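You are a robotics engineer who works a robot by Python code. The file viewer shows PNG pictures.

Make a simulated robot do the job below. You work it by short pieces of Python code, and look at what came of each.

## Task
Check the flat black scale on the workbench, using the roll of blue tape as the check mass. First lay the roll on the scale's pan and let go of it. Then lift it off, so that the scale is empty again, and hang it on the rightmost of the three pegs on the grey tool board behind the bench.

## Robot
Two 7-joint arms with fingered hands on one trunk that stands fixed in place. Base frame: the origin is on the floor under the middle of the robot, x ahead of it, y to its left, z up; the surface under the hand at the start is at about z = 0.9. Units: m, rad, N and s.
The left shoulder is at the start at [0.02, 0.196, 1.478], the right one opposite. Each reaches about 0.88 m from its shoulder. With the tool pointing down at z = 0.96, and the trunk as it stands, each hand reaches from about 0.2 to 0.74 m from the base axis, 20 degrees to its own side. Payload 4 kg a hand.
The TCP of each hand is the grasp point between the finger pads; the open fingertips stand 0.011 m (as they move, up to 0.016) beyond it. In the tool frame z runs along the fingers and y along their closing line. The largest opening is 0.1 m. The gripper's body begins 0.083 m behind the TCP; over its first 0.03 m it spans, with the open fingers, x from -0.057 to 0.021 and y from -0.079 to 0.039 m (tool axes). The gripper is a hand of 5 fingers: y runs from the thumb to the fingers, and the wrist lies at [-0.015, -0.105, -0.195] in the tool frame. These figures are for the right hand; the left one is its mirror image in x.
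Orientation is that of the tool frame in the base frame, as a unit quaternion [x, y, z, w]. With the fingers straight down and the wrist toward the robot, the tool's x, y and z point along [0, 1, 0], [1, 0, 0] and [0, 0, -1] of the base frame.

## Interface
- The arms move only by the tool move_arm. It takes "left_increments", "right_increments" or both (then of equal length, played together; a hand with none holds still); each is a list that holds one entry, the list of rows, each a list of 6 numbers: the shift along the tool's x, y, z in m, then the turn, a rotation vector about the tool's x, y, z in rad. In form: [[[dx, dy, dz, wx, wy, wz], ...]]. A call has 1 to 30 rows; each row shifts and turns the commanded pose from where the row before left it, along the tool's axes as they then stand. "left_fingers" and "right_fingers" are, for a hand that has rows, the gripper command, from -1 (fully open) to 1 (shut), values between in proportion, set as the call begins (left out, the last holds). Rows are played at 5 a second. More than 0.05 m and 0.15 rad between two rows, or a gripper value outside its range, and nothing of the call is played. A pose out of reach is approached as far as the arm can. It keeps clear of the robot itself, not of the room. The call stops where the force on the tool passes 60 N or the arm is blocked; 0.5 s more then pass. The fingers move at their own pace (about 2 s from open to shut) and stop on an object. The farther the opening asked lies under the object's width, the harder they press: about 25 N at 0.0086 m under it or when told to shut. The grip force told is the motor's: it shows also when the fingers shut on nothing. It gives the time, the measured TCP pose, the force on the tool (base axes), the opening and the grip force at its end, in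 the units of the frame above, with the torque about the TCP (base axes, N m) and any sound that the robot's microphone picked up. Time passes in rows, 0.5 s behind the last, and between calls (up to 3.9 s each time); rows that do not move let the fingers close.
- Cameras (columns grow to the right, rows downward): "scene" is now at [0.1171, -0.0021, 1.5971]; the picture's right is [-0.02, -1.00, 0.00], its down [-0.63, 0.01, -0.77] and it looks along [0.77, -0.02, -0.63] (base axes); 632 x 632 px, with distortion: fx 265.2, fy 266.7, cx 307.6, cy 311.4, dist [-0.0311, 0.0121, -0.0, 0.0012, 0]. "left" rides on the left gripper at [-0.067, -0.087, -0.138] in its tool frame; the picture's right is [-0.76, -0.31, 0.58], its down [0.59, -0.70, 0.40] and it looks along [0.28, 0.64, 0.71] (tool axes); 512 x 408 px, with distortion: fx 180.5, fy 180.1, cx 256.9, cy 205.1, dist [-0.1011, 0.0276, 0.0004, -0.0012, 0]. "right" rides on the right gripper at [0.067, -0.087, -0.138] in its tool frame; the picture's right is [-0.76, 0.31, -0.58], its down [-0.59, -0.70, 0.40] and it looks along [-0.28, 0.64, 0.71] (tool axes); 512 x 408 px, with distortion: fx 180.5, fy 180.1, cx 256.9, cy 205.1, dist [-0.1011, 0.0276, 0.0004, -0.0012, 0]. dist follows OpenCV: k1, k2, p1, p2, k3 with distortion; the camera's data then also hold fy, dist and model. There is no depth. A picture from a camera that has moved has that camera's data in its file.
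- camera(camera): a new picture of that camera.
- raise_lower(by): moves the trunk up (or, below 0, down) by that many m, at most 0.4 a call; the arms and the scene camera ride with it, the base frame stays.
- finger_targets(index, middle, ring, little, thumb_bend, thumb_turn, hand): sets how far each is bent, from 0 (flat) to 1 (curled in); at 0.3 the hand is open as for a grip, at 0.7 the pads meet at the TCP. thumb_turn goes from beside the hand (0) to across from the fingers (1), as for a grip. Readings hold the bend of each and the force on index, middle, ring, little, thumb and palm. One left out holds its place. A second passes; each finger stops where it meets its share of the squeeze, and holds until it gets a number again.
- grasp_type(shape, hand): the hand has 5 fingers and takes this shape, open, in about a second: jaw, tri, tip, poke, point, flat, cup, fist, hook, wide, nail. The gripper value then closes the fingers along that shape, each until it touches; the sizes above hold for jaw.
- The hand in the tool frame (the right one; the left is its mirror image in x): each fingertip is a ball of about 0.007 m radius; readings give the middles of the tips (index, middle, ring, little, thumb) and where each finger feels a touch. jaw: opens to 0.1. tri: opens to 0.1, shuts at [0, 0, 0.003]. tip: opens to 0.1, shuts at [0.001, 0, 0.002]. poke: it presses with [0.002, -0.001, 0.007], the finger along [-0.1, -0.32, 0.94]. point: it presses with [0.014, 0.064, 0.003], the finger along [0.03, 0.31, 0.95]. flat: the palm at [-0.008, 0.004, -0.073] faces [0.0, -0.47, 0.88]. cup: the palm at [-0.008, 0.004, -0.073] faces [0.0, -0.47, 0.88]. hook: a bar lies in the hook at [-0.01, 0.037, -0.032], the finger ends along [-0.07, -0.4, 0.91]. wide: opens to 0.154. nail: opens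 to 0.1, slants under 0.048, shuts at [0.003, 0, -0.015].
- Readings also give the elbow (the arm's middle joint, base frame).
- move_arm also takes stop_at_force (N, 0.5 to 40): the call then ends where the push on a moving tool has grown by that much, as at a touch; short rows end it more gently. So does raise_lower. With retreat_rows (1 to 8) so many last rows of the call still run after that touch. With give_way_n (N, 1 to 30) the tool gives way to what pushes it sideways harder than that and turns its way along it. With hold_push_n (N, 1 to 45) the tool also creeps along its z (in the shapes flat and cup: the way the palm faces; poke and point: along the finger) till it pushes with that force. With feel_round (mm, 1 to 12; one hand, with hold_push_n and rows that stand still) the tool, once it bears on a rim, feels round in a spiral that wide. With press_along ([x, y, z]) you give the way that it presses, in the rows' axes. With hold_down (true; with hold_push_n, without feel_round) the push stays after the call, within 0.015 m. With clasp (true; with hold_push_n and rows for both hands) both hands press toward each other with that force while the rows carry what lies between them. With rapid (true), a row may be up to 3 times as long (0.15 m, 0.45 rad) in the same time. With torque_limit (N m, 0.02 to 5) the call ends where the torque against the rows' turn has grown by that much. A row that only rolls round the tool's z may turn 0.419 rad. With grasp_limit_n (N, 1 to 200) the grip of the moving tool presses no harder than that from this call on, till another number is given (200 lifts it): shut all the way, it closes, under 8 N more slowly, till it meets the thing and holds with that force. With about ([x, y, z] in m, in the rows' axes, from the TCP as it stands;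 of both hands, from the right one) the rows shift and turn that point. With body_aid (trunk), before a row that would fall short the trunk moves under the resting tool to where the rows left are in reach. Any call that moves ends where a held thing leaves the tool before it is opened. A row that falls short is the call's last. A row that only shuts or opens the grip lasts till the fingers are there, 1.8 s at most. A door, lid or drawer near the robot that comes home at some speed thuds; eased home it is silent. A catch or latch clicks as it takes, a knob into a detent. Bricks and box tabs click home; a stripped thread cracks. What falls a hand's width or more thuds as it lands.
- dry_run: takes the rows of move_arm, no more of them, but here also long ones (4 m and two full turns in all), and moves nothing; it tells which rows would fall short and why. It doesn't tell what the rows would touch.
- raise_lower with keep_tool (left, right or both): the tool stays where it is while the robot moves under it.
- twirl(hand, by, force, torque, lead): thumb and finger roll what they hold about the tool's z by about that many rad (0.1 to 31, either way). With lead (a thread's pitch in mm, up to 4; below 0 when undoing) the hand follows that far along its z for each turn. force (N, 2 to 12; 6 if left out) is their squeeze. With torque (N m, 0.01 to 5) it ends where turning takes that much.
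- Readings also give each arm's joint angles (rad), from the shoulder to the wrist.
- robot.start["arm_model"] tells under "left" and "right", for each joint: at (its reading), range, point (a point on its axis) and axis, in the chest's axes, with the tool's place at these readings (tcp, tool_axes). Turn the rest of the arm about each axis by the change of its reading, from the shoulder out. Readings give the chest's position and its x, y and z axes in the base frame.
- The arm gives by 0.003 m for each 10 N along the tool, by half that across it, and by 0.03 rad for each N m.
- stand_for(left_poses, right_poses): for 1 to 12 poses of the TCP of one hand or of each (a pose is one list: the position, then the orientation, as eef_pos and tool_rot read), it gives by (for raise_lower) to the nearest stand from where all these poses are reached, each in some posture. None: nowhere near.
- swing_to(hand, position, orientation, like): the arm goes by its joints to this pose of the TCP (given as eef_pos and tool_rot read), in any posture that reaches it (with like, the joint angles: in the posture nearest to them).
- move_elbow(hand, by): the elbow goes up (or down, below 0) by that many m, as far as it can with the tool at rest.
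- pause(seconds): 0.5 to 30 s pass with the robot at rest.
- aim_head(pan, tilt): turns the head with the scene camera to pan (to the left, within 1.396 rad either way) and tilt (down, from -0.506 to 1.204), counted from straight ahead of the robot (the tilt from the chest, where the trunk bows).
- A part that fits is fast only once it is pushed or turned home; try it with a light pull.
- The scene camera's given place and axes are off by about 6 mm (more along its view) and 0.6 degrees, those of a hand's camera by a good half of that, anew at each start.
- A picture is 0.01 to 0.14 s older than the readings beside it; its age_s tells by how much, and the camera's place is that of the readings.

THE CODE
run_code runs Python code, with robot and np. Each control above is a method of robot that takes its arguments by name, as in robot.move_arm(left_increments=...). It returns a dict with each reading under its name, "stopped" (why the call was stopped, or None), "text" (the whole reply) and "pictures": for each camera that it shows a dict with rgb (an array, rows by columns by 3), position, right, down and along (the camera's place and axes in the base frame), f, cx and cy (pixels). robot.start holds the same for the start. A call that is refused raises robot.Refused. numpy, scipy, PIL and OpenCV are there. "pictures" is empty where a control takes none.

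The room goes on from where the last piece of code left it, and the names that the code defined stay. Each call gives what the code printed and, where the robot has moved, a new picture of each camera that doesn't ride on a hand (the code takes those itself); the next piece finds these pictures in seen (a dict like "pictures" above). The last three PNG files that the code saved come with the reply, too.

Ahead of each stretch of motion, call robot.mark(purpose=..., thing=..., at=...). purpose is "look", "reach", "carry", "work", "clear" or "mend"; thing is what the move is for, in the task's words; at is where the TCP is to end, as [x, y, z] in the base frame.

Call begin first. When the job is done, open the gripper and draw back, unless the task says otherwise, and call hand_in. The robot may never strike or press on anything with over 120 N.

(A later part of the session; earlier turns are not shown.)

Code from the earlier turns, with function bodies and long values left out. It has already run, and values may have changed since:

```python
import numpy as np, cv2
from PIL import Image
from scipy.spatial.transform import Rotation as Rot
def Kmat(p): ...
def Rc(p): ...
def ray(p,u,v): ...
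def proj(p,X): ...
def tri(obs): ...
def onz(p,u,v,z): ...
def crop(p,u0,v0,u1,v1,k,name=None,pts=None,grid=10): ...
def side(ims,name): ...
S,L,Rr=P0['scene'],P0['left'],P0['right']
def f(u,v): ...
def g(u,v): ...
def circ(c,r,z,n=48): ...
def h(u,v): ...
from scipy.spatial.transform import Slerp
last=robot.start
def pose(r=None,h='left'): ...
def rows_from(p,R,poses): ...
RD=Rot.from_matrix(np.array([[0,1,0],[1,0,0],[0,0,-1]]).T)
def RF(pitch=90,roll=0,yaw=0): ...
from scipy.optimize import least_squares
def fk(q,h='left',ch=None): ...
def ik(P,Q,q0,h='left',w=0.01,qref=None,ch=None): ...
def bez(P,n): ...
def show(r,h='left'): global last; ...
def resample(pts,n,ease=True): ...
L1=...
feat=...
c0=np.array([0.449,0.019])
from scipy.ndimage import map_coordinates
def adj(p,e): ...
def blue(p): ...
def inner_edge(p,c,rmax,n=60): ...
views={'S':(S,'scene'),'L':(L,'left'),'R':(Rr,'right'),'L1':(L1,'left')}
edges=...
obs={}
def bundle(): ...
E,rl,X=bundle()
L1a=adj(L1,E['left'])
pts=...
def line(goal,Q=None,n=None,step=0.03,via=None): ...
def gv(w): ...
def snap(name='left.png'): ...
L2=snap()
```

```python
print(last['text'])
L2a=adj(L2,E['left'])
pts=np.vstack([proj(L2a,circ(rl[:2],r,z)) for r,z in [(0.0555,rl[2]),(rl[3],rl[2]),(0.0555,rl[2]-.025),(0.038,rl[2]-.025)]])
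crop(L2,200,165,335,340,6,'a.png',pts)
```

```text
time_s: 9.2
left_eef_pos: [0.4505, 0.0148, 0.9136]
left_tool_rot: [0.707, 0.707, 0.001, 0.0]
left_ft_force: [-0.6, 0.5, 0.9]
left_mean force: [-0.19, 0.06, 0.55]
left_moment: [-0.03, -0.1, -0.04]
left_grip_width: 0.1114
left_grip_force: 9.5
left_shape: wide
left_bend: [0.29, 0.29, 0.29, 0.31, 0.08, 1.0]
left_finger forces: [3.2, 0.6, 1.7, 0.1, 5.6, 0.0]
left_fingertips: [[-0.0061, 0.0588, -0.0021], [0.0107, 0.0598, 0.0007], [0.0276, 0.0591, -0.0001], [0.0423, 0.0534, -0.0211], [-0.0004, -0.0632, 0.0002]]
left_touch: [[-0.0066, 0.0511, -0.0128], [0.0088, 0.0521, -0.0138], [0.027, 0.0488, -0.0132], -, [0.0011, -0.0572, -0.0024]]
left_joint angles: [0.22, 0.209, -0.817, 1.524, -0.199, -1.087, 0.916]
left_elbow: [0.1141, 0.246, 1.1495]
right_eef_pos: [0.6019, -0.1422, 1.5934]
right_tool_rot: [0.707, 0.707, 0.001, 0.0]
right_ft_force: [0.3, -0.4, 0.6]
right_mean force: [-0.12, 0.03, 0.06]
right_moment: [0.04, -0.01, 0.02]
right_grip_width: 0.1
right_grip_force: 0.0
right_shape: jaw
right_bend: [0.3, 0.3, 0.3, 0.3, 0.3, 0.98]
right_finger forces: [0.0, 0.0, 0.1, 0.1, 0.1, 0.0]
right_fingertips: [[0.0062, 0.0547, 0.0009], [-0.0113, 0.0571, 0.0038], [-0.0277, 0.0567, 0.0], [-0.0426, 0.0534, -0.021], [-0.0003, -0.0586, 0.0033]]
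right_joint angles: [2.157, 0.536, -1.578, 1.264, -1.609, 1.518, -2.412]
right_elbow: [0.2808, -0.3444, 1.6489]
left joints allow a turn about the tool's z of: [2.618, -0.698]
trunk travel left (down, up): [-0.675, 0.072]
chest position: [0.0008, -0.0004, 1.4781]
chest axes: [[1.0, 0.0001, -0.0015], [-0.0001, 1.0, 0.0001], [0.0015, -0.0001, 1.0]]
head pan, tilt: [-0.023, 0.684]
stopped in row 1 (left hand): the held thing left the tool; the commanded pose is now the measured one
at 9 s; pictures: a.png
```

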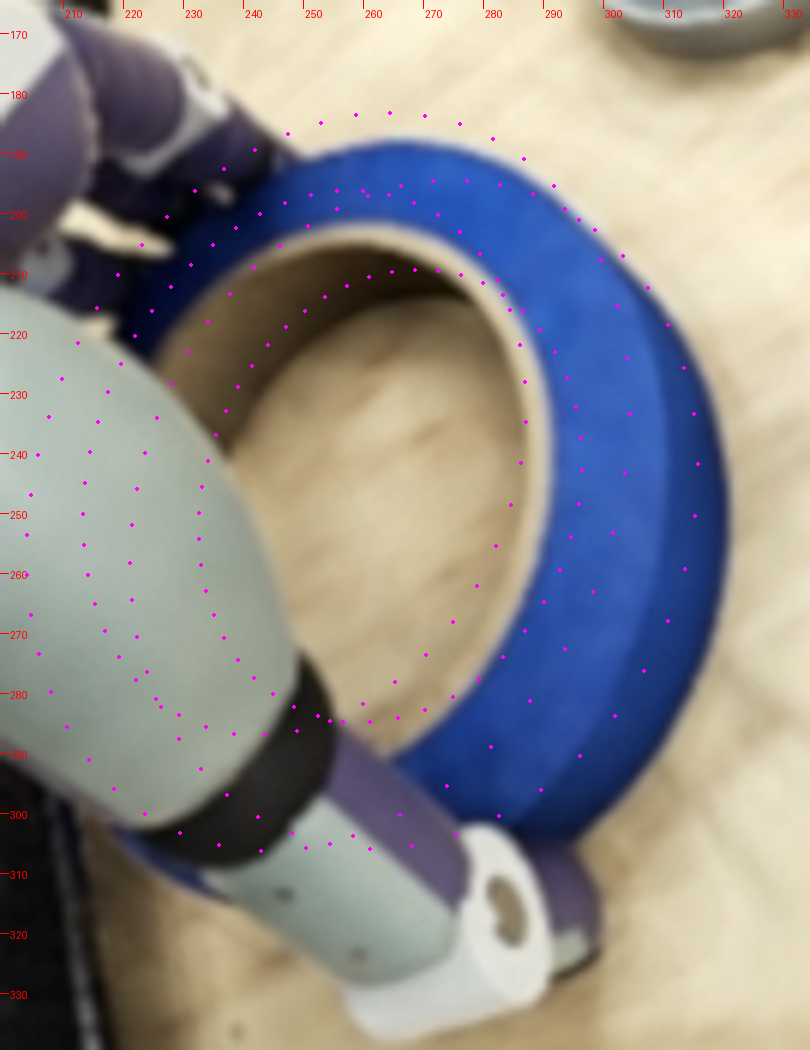

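```python
def refine_edges(p,pts,nrm,sign,L=5):
    # subpixel edge of the blue channel difference along nrm; sign=+1: blue rises along nrm
    B=blue(p);out=[]
    for c,n in zip(pts,nrm):
        t=np.arange(-L,L,.1);u=c[0]+t*n[0];v=c[1]+t*n[1]
        b=map_coordinates(B,[v,u],order=3)*sign
        d=b[10:]-b[:-10];k=np.argmax(d)+5
        if d.max()>12 and 8<k<len(t)-8: out.append((u[k],v[k]))
    return np.array(out)
def ringpts(c,n,r,h,ang):
    n=n/np.linalg.norm(n);a=np.cross([0,1,0],n);a/=np.linalg.norm(a);b=np.cross(n,a)
    return c+h*n+r*(np.outer(np.cos(ang),a)+np.outer(np.sin(ang),b))
def tool_cam(p,r):
    P,Q=pose(r);q=adj(p,E['left']);Ri=Q.inv()
    q['position']=Ri.apply(q['position']-P)
    for k in ['right','down','along']: q[k]=Ri.apply(q[k])
    return q
from scipy.spatial import cKDTree
def fit_inhand(p,r,x0,name='a.png',angs=None):
    T=tool_cam(p,r)
    dense=np.linspace(0,2*np.pi,2000)
    curves=[(0.0414,0,np.radians(np.arange(75,250,5)),+1),(0.0553,0,np.radians(np.arange(100,135,4)),-1),(0.0553,0.025,np.radians(np.arange(165,240,4)),-1)]
    x=np.array(x0,float)
    for it in range(3):
        ed=[]
        n=np.array([x[3],x[4],1])
        for rad,hh,ang,sg in curves:
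            a=proj(T,ringpts(x[:3],n,rad,hh,ang));b=proj(T,ringpts(x[:3],n,rad,hh,ang+.01));t=b-a;nr=np.c_[t[:,1],-t[:,0]];nr/=np.linalg.norm(nr,axis=1)[:,None]
            o=proj(T,ringpts(x[:3],n,rad+.002,hh,ang))-a;nr*=np.sign((nr*o).sum(1))[:,None]
            ed.append(refine_edges(p,a,nr,sg,6 if it==0 else 3))
        def res(y):
            n=np.array([y[3],y[4],1]);o=[]
            for (rad,hh,ang,sg),e in zip(curves,ed):
                if len(e)==0: continue
                c=proj(T,ringpts(y[:3],n,rad,hh,dense));_,i=cKDTree(c[:-1]).query(e);t=c[i+1]-c[i];t/=np.linalg.norm(t,axis=1)[:,None]
                o.append(((e-c[i])[:,0]*t[:,1]-(e-c[i])[:,1]*t[:,0]))
            return np.concatenate(o+[y[3:]/0.2])
        o=least_squares(res,x,loss='soft_l1',f_scale=.5,x_scale=[.001,.001,.001,.02,.02]);x=o.x
    print('top-face centre (tool)',x[:3],'tilt',np.degrees(x[3:]),'rms',np.sqrt((res(x)**2).mean()),[len(e) for e in ed])
    n=np.array([x[3],x[4],1]);a=np.linspace(0,2*np.pi,48)
    pts=np.vstack([proj(T,ringpts(x[:3],n,rad,hh,a)) for rad,hh,_,_ in curves])
    crop(p,200,165,335,340,6,name,pts)
    return x
r2=last
xh=fit_inhand(L2,r2,[0.004,-0.004,-0.013,0,0])
```

```text
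top-face centre (tool) [ 0.005  -0.0078 -0.0134] tilt [-0.2474 -0.3186] rms 0.15303609454811695 [35, 9, 19]
at 9 s; pictures: a.png
```

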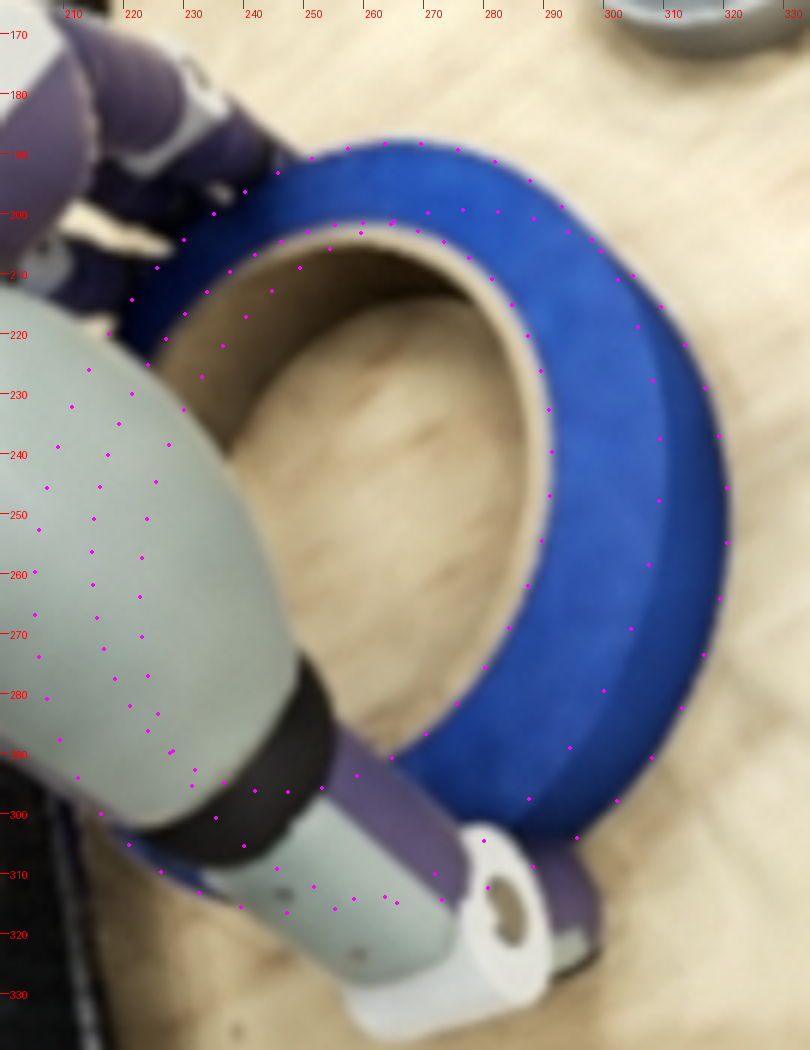

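```python
robot.mark(purpose='carry',thing='roll of blue tape',at=[0.466,0.165,0.933])
p,R=pose()
rows=[[0]*6]+rows_from(p,R,[(p+[0,0,.005],RD),(p+[0,0,.016],RD),(p+[0,0.001,.029],RD),(p+[0,0.004,.040],RD)])
show(robot.move_arm(left_increments=[rows],left_fingers=gv(0.094),grasp_limit_n=20))
L3=snap();r3=last
xh=fit_inhand(L3,r3,xh)
```

```text
stopped: None t 10.7
   left_eef_pos [0.4509, 0.0192, 0.9513]
   left_tool_rot [0.707, 0.707, 0.0, 0.0]
   left_ft_force [0.0, 0.1, -1.5]
   left_moment [0.0, -0.02, 0.02]
   left_grip_width 0.1025
   left_grip_force 20.2
   left_shape wide
   left_bend [0.28, 0.29, 0.3, 0.34, 0.24, 0.97]
   left_finger forces [12.2, 7.0, 3.4, 0.0, 23.0, 0.0]
   left_fingertips [[-0.0072, 0.0614, -0.0021], [0.0114, 0.0584, 0.003], [0.028, 0.0575, 0.0002], [0.043, 0.0507, -0.0191], [-0.0005, -0.0608, 0.002]]
   left_touch [[-0.0062, 0.0521, -0.0104], [0.0107, 0.0536, -0.0109], [0.0263, 0.0496, -0.0112], None, [-0.0001, -0.0551, -0.0023]]
   left_joint angles [0.22, 0.234, -0.794, 1.658, -0.159, -1.201, 0.869]
   left_elbow [0.1156, 0.2546, 1.1516]
   left joints allow a turn about the tool's z of [3.665, -0.873]
   chest position [0.0008, -0.0004, 1.4781]
top-face centre (tool) [ 0.0052 -0.0076 -0.0131] tilt [-0.3337 -0.379 ] rms 0.21046710766960197 [35, 8, 19]
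at 11 s; pictures: scene, left.png, a.png
```

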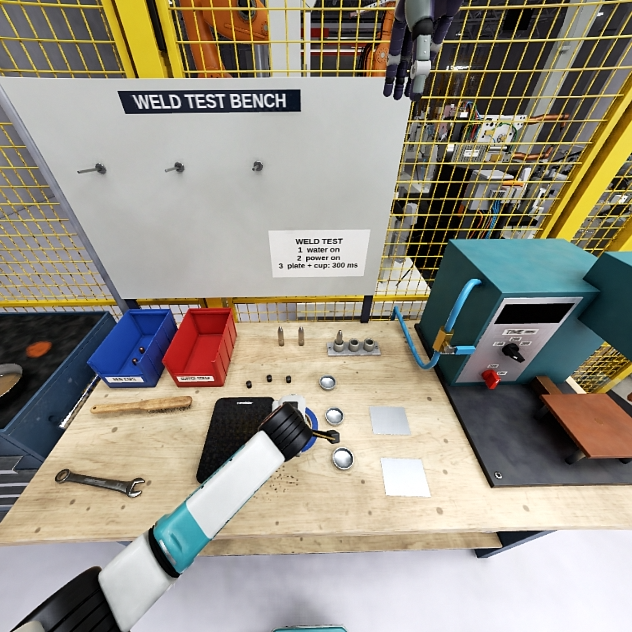

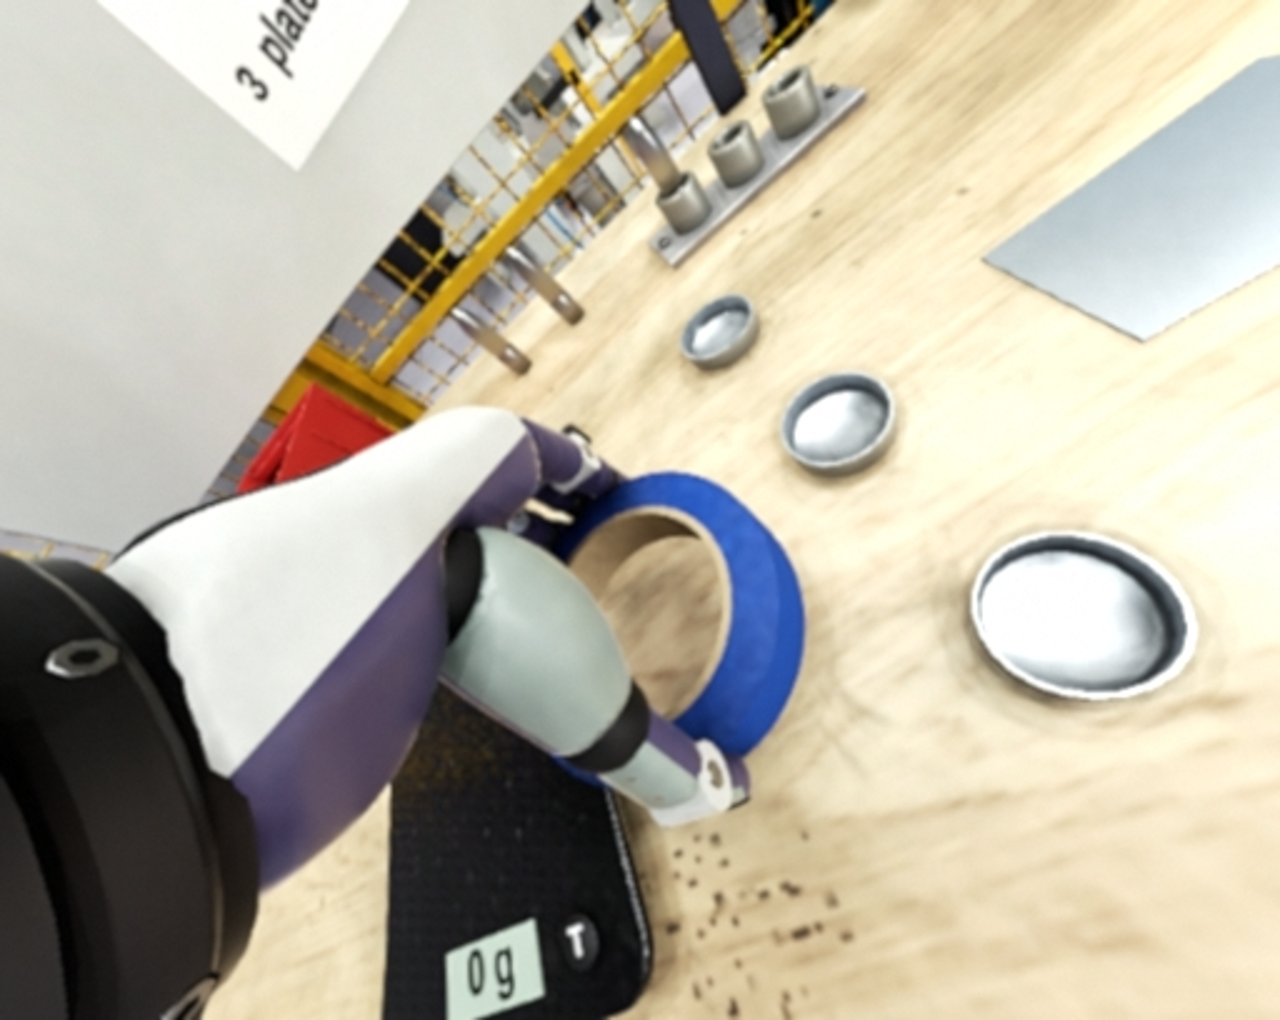

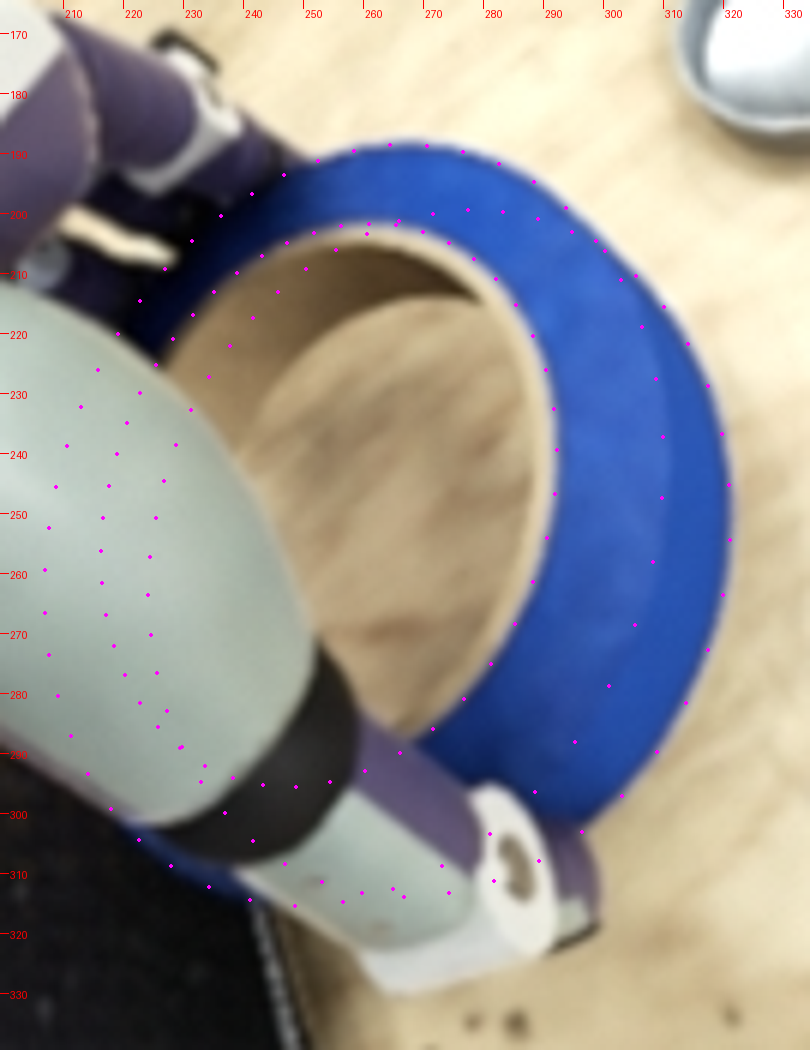

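```python
robot.mark(purpose='carry',thing='roll of blue tape onto the scale',at=[0.466,0.165,0.933])
rows=line([0.466,0.165,0.941],RD,n=8,via=[[0.453,0.04,0.968],[0.466,0.16,0.972]])
show(robot.move_arm(left_increments=[rows]))
if last['stopped'] is None:
    show(robot.move_arm(left_increments=[[[0,0,0.003,0,0,0]]*2+[[0,0,0.002,0,0,0]]*5],stop_at_force=2.5))
L4=snap();r4=last
```

```text
stopped: None t 12.7
   left_eef_pos [0.4663, 0.166, 0.9423]
   left_tool_rot [0.707, 0.707, -0.001, -0.001]
   left_ft_force [-0.6, -0.1, -0.2]
   left_moment [-0.03, -0.01, 0.0]
   left_grip_width 0.1015
   left_grip_force 20.0
   left_shape wide
   left_bend [0.28, 0.29, 0.3, 0.34, 0.28, 0.98]
   left_finger forces [13.5, 8.1, 4.4, 0.0, 26.6, 0.1]
   left_fingertips [[-0.0072, 0.0614, -0.0021], [0.0114, 0.0584, 0.003], [0.0276, 0.0579, 0.0006], [0.043, 0.0507, -0.0191], [-0.0005, -0.0608, 0.002]]
   left_touch [[-0.0071, 0.052, -0.0108], [0.0091, 0.0543, -0.0097], [0.027, 0.0501, -0.0098], None, [-0.0003, -0.055, -0.0027]]
   left_joint angles [0.171, 0.525, -0.649, 1.696, 0.093, -1.009, 0.759]
   left_elbow [0.0948, 0.3546, 1.1818]
   left joints allow a turn about the tool's z of [3.491, -3.142]
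   chest position [0.0011, -0.0002, 1.4782]
stopped: stopped in row 6 (left hand): the force on the tool changed by as much as was asked; the commanded pose now lies on the row's line, as far along as the tool got t 14.3
   left_eef_pos [0.4658, 0.165, 0.9334]
   left_tool_rot [0.707, 0.707, -0.001, 0.0]
   left_ft_force [0.4, -0.4, -0.1]
   left_moment [-0.06, 0.02, 0.01]
   left_grip_width 0.1016
   left_grip_force 20.1
   left_shape wide
   left_bend [0.28, 0.29, 0.31, 0.34, 0.27, 0.98]
   left_finger forces [13.6, 8.2, 5.6, 0.0, 27.0, 0.1]
   left_fingertips [[-0.0072, 0.0614, -0.0021], [0.0114, 0.0584, 0.003], [0.0278, 0.0568, -0.0009], [0.043, 0.0507, -0.0191], [0.0006, -0.0601, 0.0018]]
   left_touch [[-0.0062, 0.0522, -0.0098], [0.01, 0.0545, -0.0097], [0.0265, 0.0497, -0.0105], None, [0.001, -0.0545, -0.0026]]
   left_joint angles [0.169, 0.515, -0.651, 1.67, 0.086, -0.986, 0.759]
   left_elbow [0.0977, 0.3487, 1.1799]
   left joints allow a turn about the tool's z of [3.491, -2.967]
   chest position [0.0008, -0.0003, 1.4782]
at 14 s; pictures: scene, left.png
```

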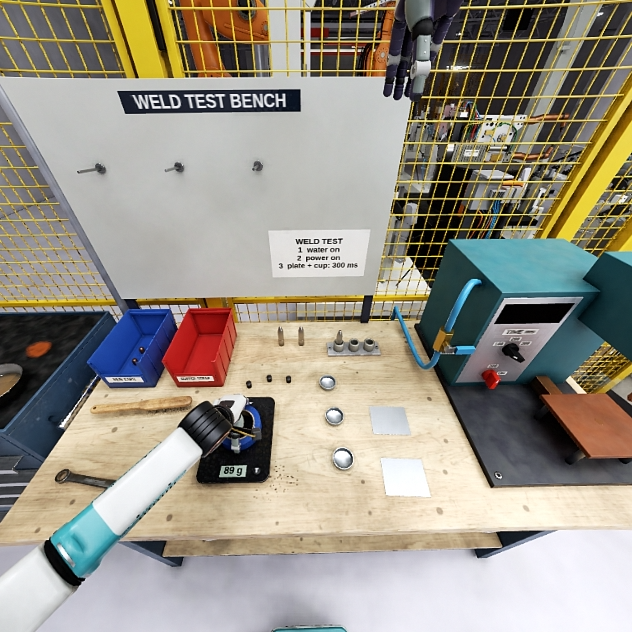

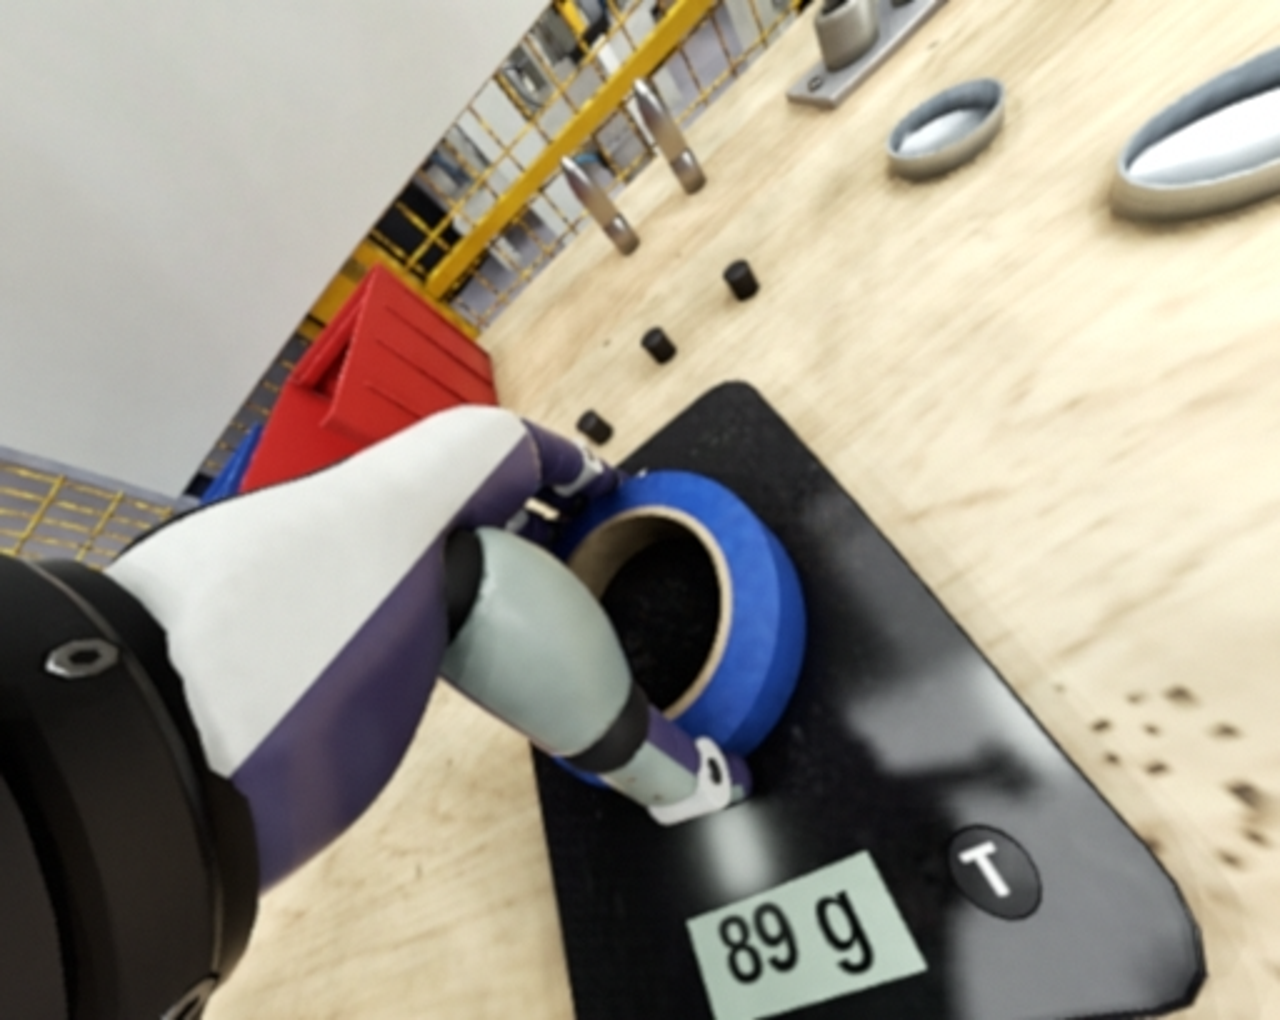

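```python
robot.mark(purpose='clear',thing='roll of blue tape on the scale',at=[0.466,0.165,0.933])
show(robot.move_arm(left_increments=[[[0]*6]],left_fingers=-1))
La=snap('a.png')
show(robot.pause(seconds=1.5))
L5=snap();r5=last
xh5=fit_inhand(L5,r5,xh,'b.png')
```

```text
stopped: None t 16.1
   left_eef_pos [0.4661, 0.1656, 0.9329]
   left_tool_rot [0.707, 0.707, 0.0, 0.0]
   left_ft_force [0.3, 1.3, 1.0]
   left_mean force [0.11, 0.11, 0.23]
   left_moment [-0.02, 0.0, 0.0]
   left_grip_width 0.1534
   left_grip_force 0.0
   left_shape wide
   left_bend [0.11, 0.13, 0.09, 0.0, 0.0, 1.0]
   left_finger forces [0.0, 0.0, 0.0, 0.0, 0.1, 0.1]
   left_fingertips [[-0.0061, 0.0817, -0.0203], [0.0112, 0.0842, -0.0162], [0.0285, 0.0841, -0.0195], [0.0472, 0.0765, -0.0437], [-0.0002, -0.0852, -0.0145]]
   left_joint angles [0.168, 0.515, -0.651, 1.67, 0.08, -0.986, 0.761]
   left_elbow [0.0945, 0.3489, 1.1807]
   left joints allow a turn about the tool's z of [3.491, -2.967]
   chest position [0.0009, -0.0003, 1.4782]
stopped: None t 17.6
   left_eef_pos [0.4661, 0.1657, 0.9328]
   left_tool_rot [0.707, 0.707, 0.0, 0.0]
   left_ft_force [0.0, 0.1, -0.4]
   left_mean force [0.15, 0.06, -0.08]
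   left_moment [0.01, 0.04, 0.0]
   left_grip_width 0.1535
   left_grip_force 0.1
   left_shape wide
   left_bend [0.11, 0.13, 0.09, 0.0, 0.0, 1.0]
   left_finger forces [0.1, 0.0, 0.1, 0.0, 0.0, 0.0]
   left_fingertips [[-0.0061, 0.0817, -0.0203], [0.0112, 0.0842, -0.0162], [0.0285, 0.0841, -0.0195], [0.0472, 0.0765, -0.0437], [-0.0002, -0.0852, -0.0145]]
   left_joint angles [0.168, 0.515, -0.651, 1.67, 0.08, -0.986, 0.761]
   left_elbow [0.0945, 0.3489, 1.1807]
   chest position [0.0009, -0.0003, 1.4782]
top-face centre (tool) [ 0.0049 -0.0091 -0.0139] tilt [-1.2761 -0.4372] rms 0.20952140494372068 [35, 9, 19]
at 18 s; pictures: scene, a.png, left.png, b.png
```

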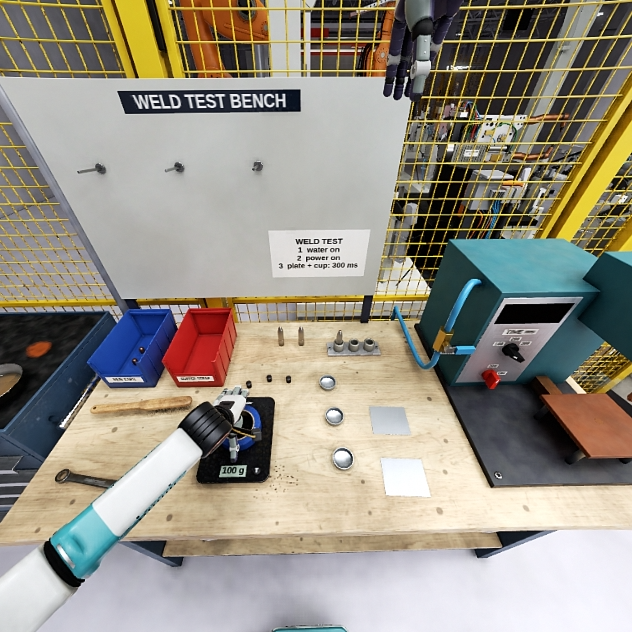

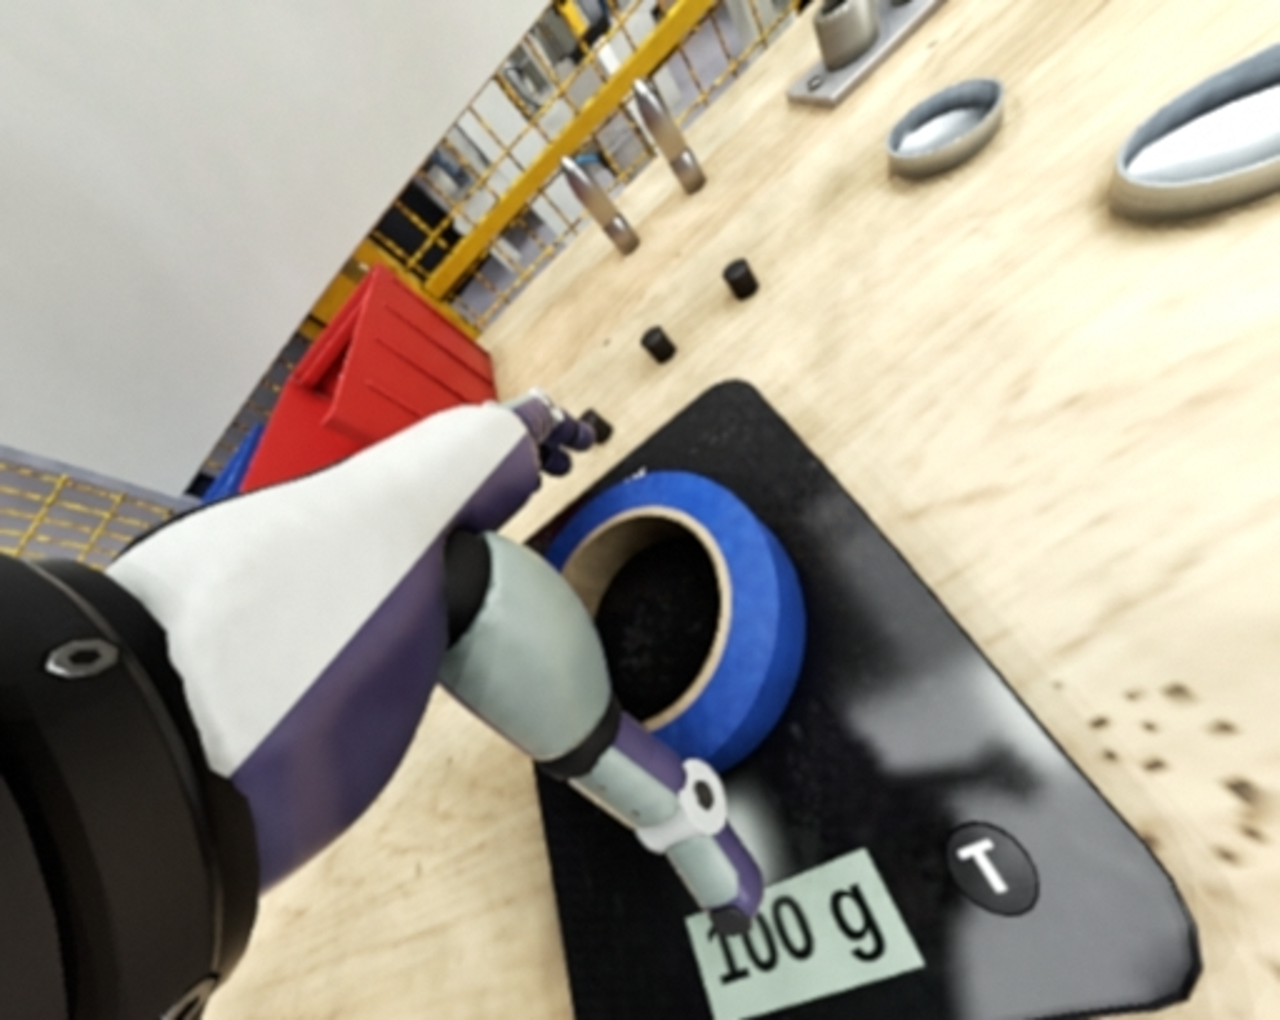

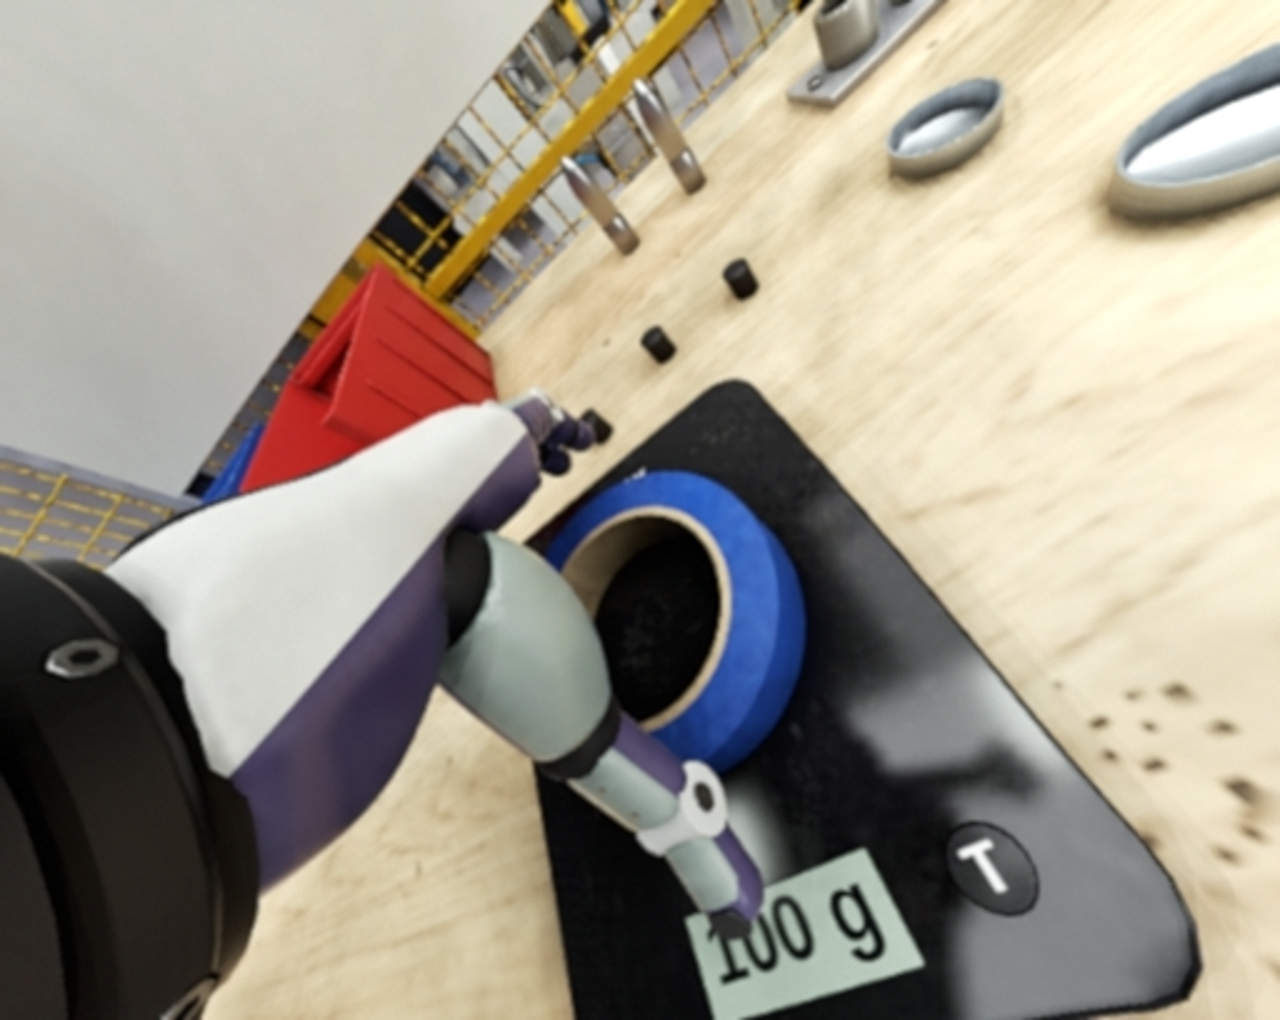

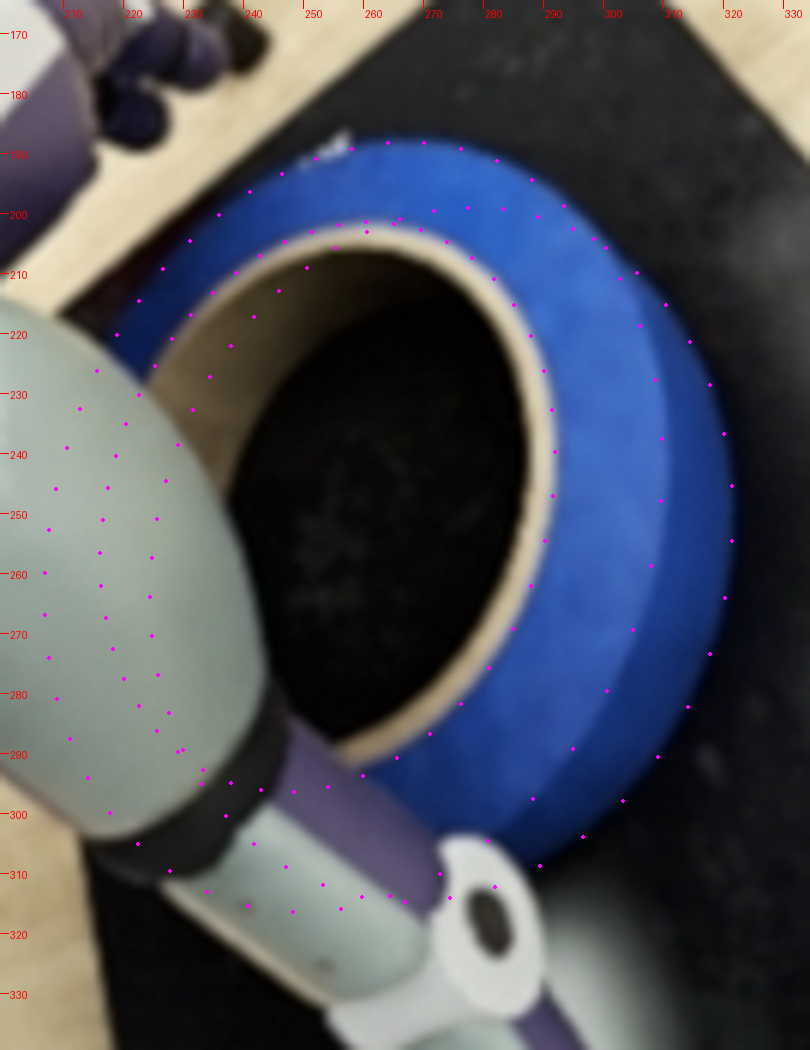

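```python
robot.mark(purpose='reach',thing='roll of blue tape on the scale',at=[0.466,0.165,0.933])
show(robot.move_arm(left_increments=[[[0]*6]],left_fingers=gv(0.094),grasp_limit_n=20))
L6=snap();r6=last
xh=fit_inhand(L6,r6,xh,'b.png')
RH=RF(84)
def carry_rows(goal,n=21):
    p,R=pose()
    pts=[p]+bez([p,p+[0,0,0.22],[0.55,0.11,1.47],goal],300)
    pts=np.array(pts);d=np.r_[0,np.cumsum(np.linalg.norm(np.diff(pts,axis=0),axis=1))]
    w=np.ones(n);w[:3]=[.15,.45,.8];w[-3:]=[.85,.55,.25]
    u=np.cumsum(w)/w.sum()
    path=np.array([np.interp(u*d[-1],d,pts[:,i]) for i in range(3)]).T
    a=np.clip((u-0.05)/0.92,0,1);a=0.5*a+0.5*(3*a*a-2*a**3)
    sl=Slerp([0,1],Rot.concatenate([R,RH]))
    return rows_from(p,R,[(x,sl(t)) for x,t in zip(path,a)])
pre=np.array([0.745,0.105,1.455])
rows=carry_rows(pre)
A=np.array(rows);print(np.linalg.norm(A[:,:3],axis=1).max(),np.linalg.norm(A[:,3:],axis=1).max())
print(robot.dry_run(left_increments=[rows+[[0,0,0.09,0,0,0],[0,-0.03,0,0,0,0],[0,0,-0.12,0,0,0]]])['text'])
```

```text
stopped: None t 19.4
   left_eef_pos [0.4666, 0.1653, 0.9327]
   left_tool_rot [0.707, 0.707, 0.001, 0.001]
   left_ft_force [-0.5, 0.1, 2.5]
   left_mean force [-0.12, 0.16, 0.6]
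   left_moment [-0.02, -0.19, -0.03]
   left_grip_width 0.103
   left_grip_force 20.3
   left_shape wide
   left_bend [0.29, 0.3, 0.33, 0.34, 0.21, 0.97]
   left_finger forces [14.0, 6.0, 2.2, 0.0, 22.1, 0.1]
   left_fingertips [[-0.0067, 0.0566, -0.001], [0.0121, 0.0573, 0.0033], [0.0277, 0.0551, -0.0001], [0.0433, 0.0506, -0.0192], [-0.0021, -0.0611, 0.0017]]
   left_touch [[-0.0057, 0.0499, -0.0089], [0.0107, 0.0515, -0.0011], [0.0273, 0.0483, -0.0083], None, [-0.0004, -0.0556, -0.0026]]
   left_joint angles [0.168, 0.517, -0.651, 1.674, 0.08, -0.986, 0.761]
   left_elbow [0.0945, 0.3489, 1.1807]
   left joints allow a turn about the tool's z of [3.491, -2.967]
   chest position [0.0007, -0.0004, 1.4782]
top-face centre (tool) [ 0.0064 -0.01   -0.0141] tilt [-1.0824 -1.1252] rms 0.24049340277922404 [35, 7, 19]
0.0362546009010852 0.10997515266273196
every row is in reach
left fingertips at the last pose, as now bent (base frame): [[0.718, 0.099, 1.484], [0.722, 0.118, 1.483], [0.719, 0.134, 1.482], [0.699, 0.149, 1.479], [0.708, 0.103, 1.366]]
at 19 s; pictures: scene, left.png, b.png
```

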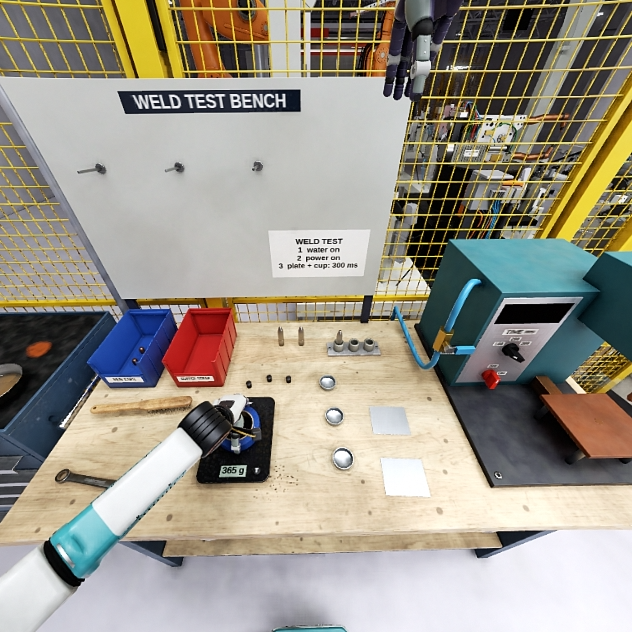

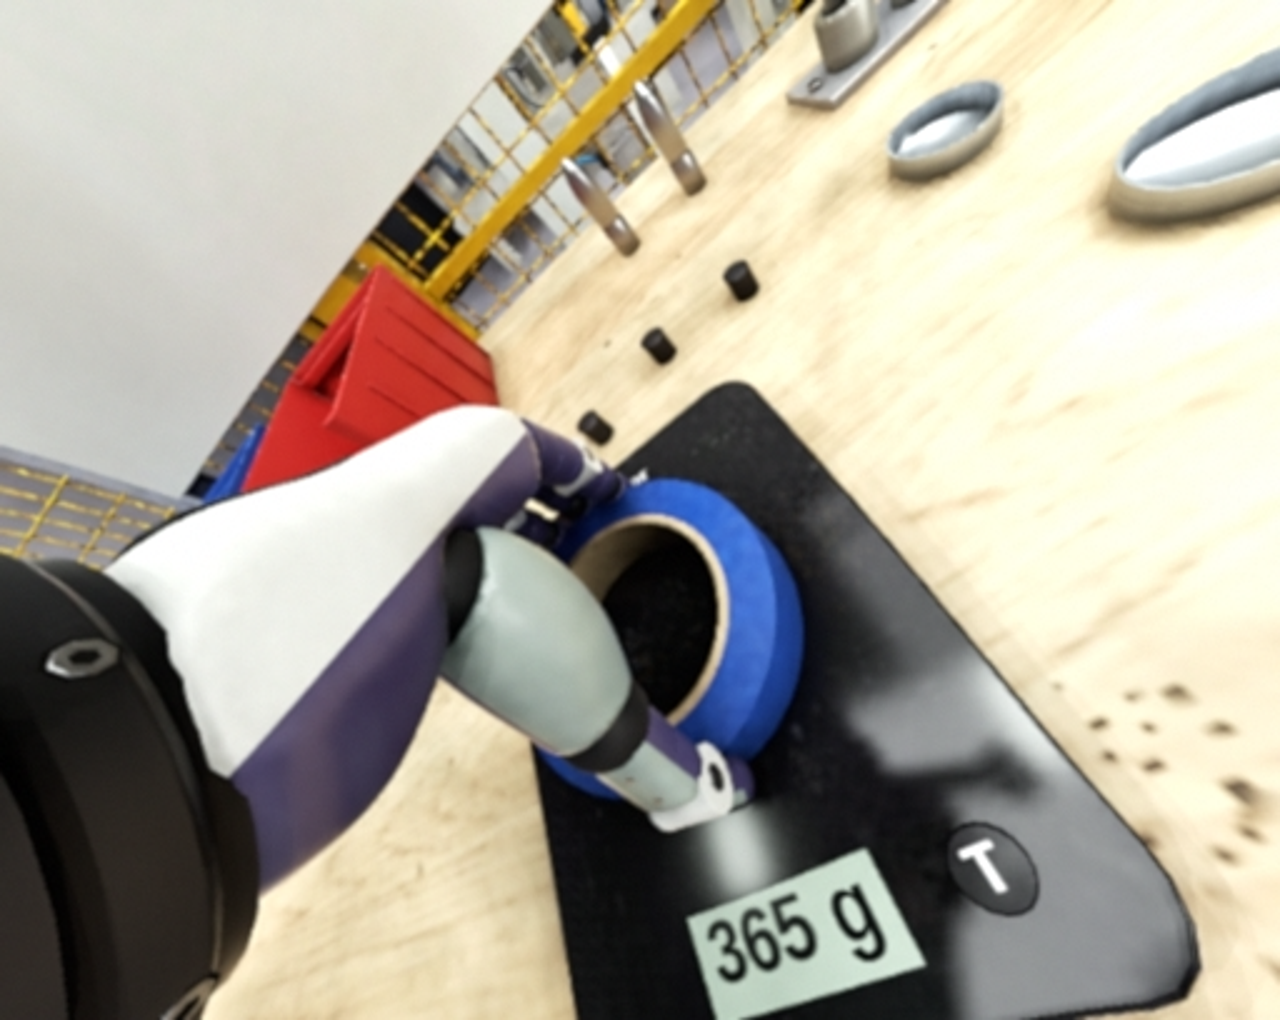

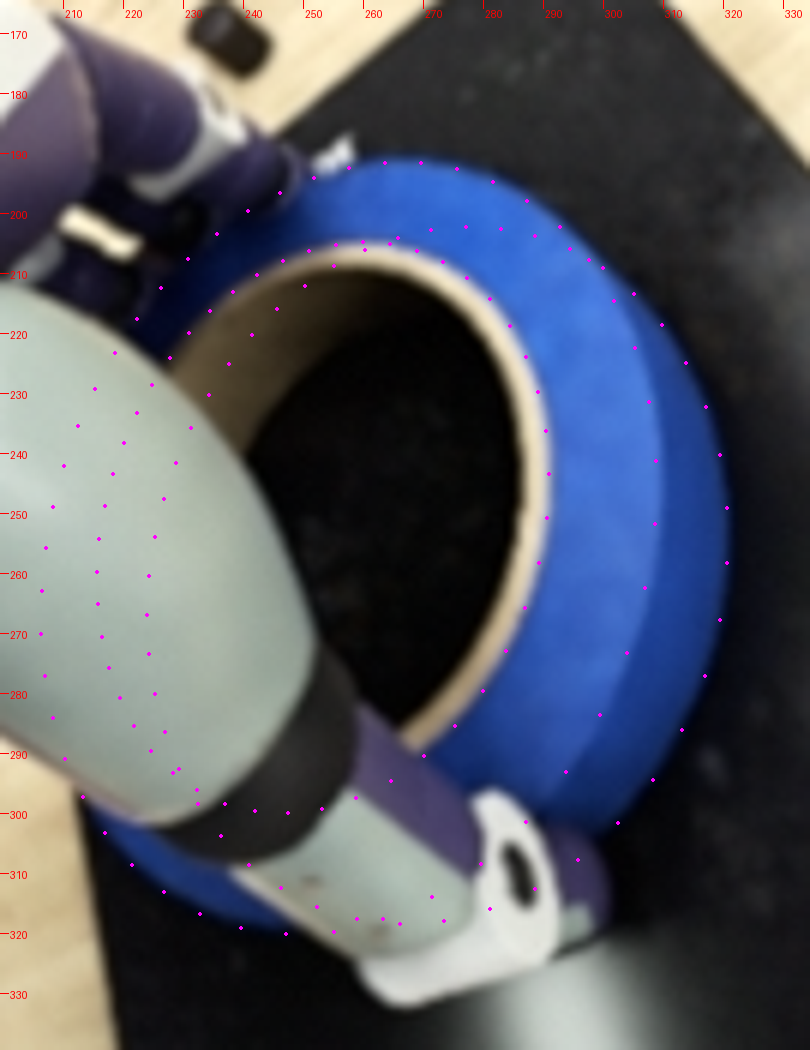

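```python
robot.mark(purpose='carry',thing='roll of blue tape to the rightmost peg',at=[0.83,0.105,1.423])
show(robot.move_arm(left_increments=[rows]))
L7=snap();r7=last
R7=robot.camera(camera='right')['pictures']['right']
S7=robot.camera(camera='scene')['pictures']['scene']
xh=fit_inhand(L7,r7,xh,'b.png')
crop(R7,0,0,260,220,5,'a.png',grid=20)
```

```text
stopped: None t 24.1
   left_eef_pos [0.7463, 0.1053, 1.4541]
   left_tool_rot [0.525, 0.528, 0.471, 0.472]
   left_ft_force [0.0, -0.5, -0.4]
   left_moment [-0.03, 0.01, 0.0]
   left_grip_width 0.1013
   left_grip_force 20.1
   left_shape wide
   left_bend [0.33, 0.3, 0.32, 0.37, 0.24, 0.98]
   left_finger forces [13.6, 7.2, 4.9, 0.1, 24.8, 0.0]
   left_fingertips [[-0.0063, 0.0531, 0.0009], [0.0111, 0.0564, 0.0034], [0.0277, 0.0551, -0.0001], [0.0434, 0.0479, -0.0188], [-0.001, -0.0616, 0.0023]]
   left_touch [[-0.0048, 0.0488, -0.0034], [0.0103, 0.0537, 0.0001], [0.0269, 0.0487, -0.0037], None, [-0.0001, -0.0567, -0.0004]]
   left_joint angles [0.775, 0.213, -0.517, 1.44, -1.311, -0.471, 1.62]
   left_elbow [0.2781, 0.2536, 1.2567]
   left joints allow a turn about the tool's z of [2.269, -1.571]
   chest position [0.0021, 0.0, 1.4784]
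top-face centre (tool) [ 0.0114 -0.0086 -0.0043] tilt [ 0.4924 -1.6912] rms 0.1857907732447373 [35, 5, 19]
at 24 s; pictures: scene, left.png, b.png, a.png
```

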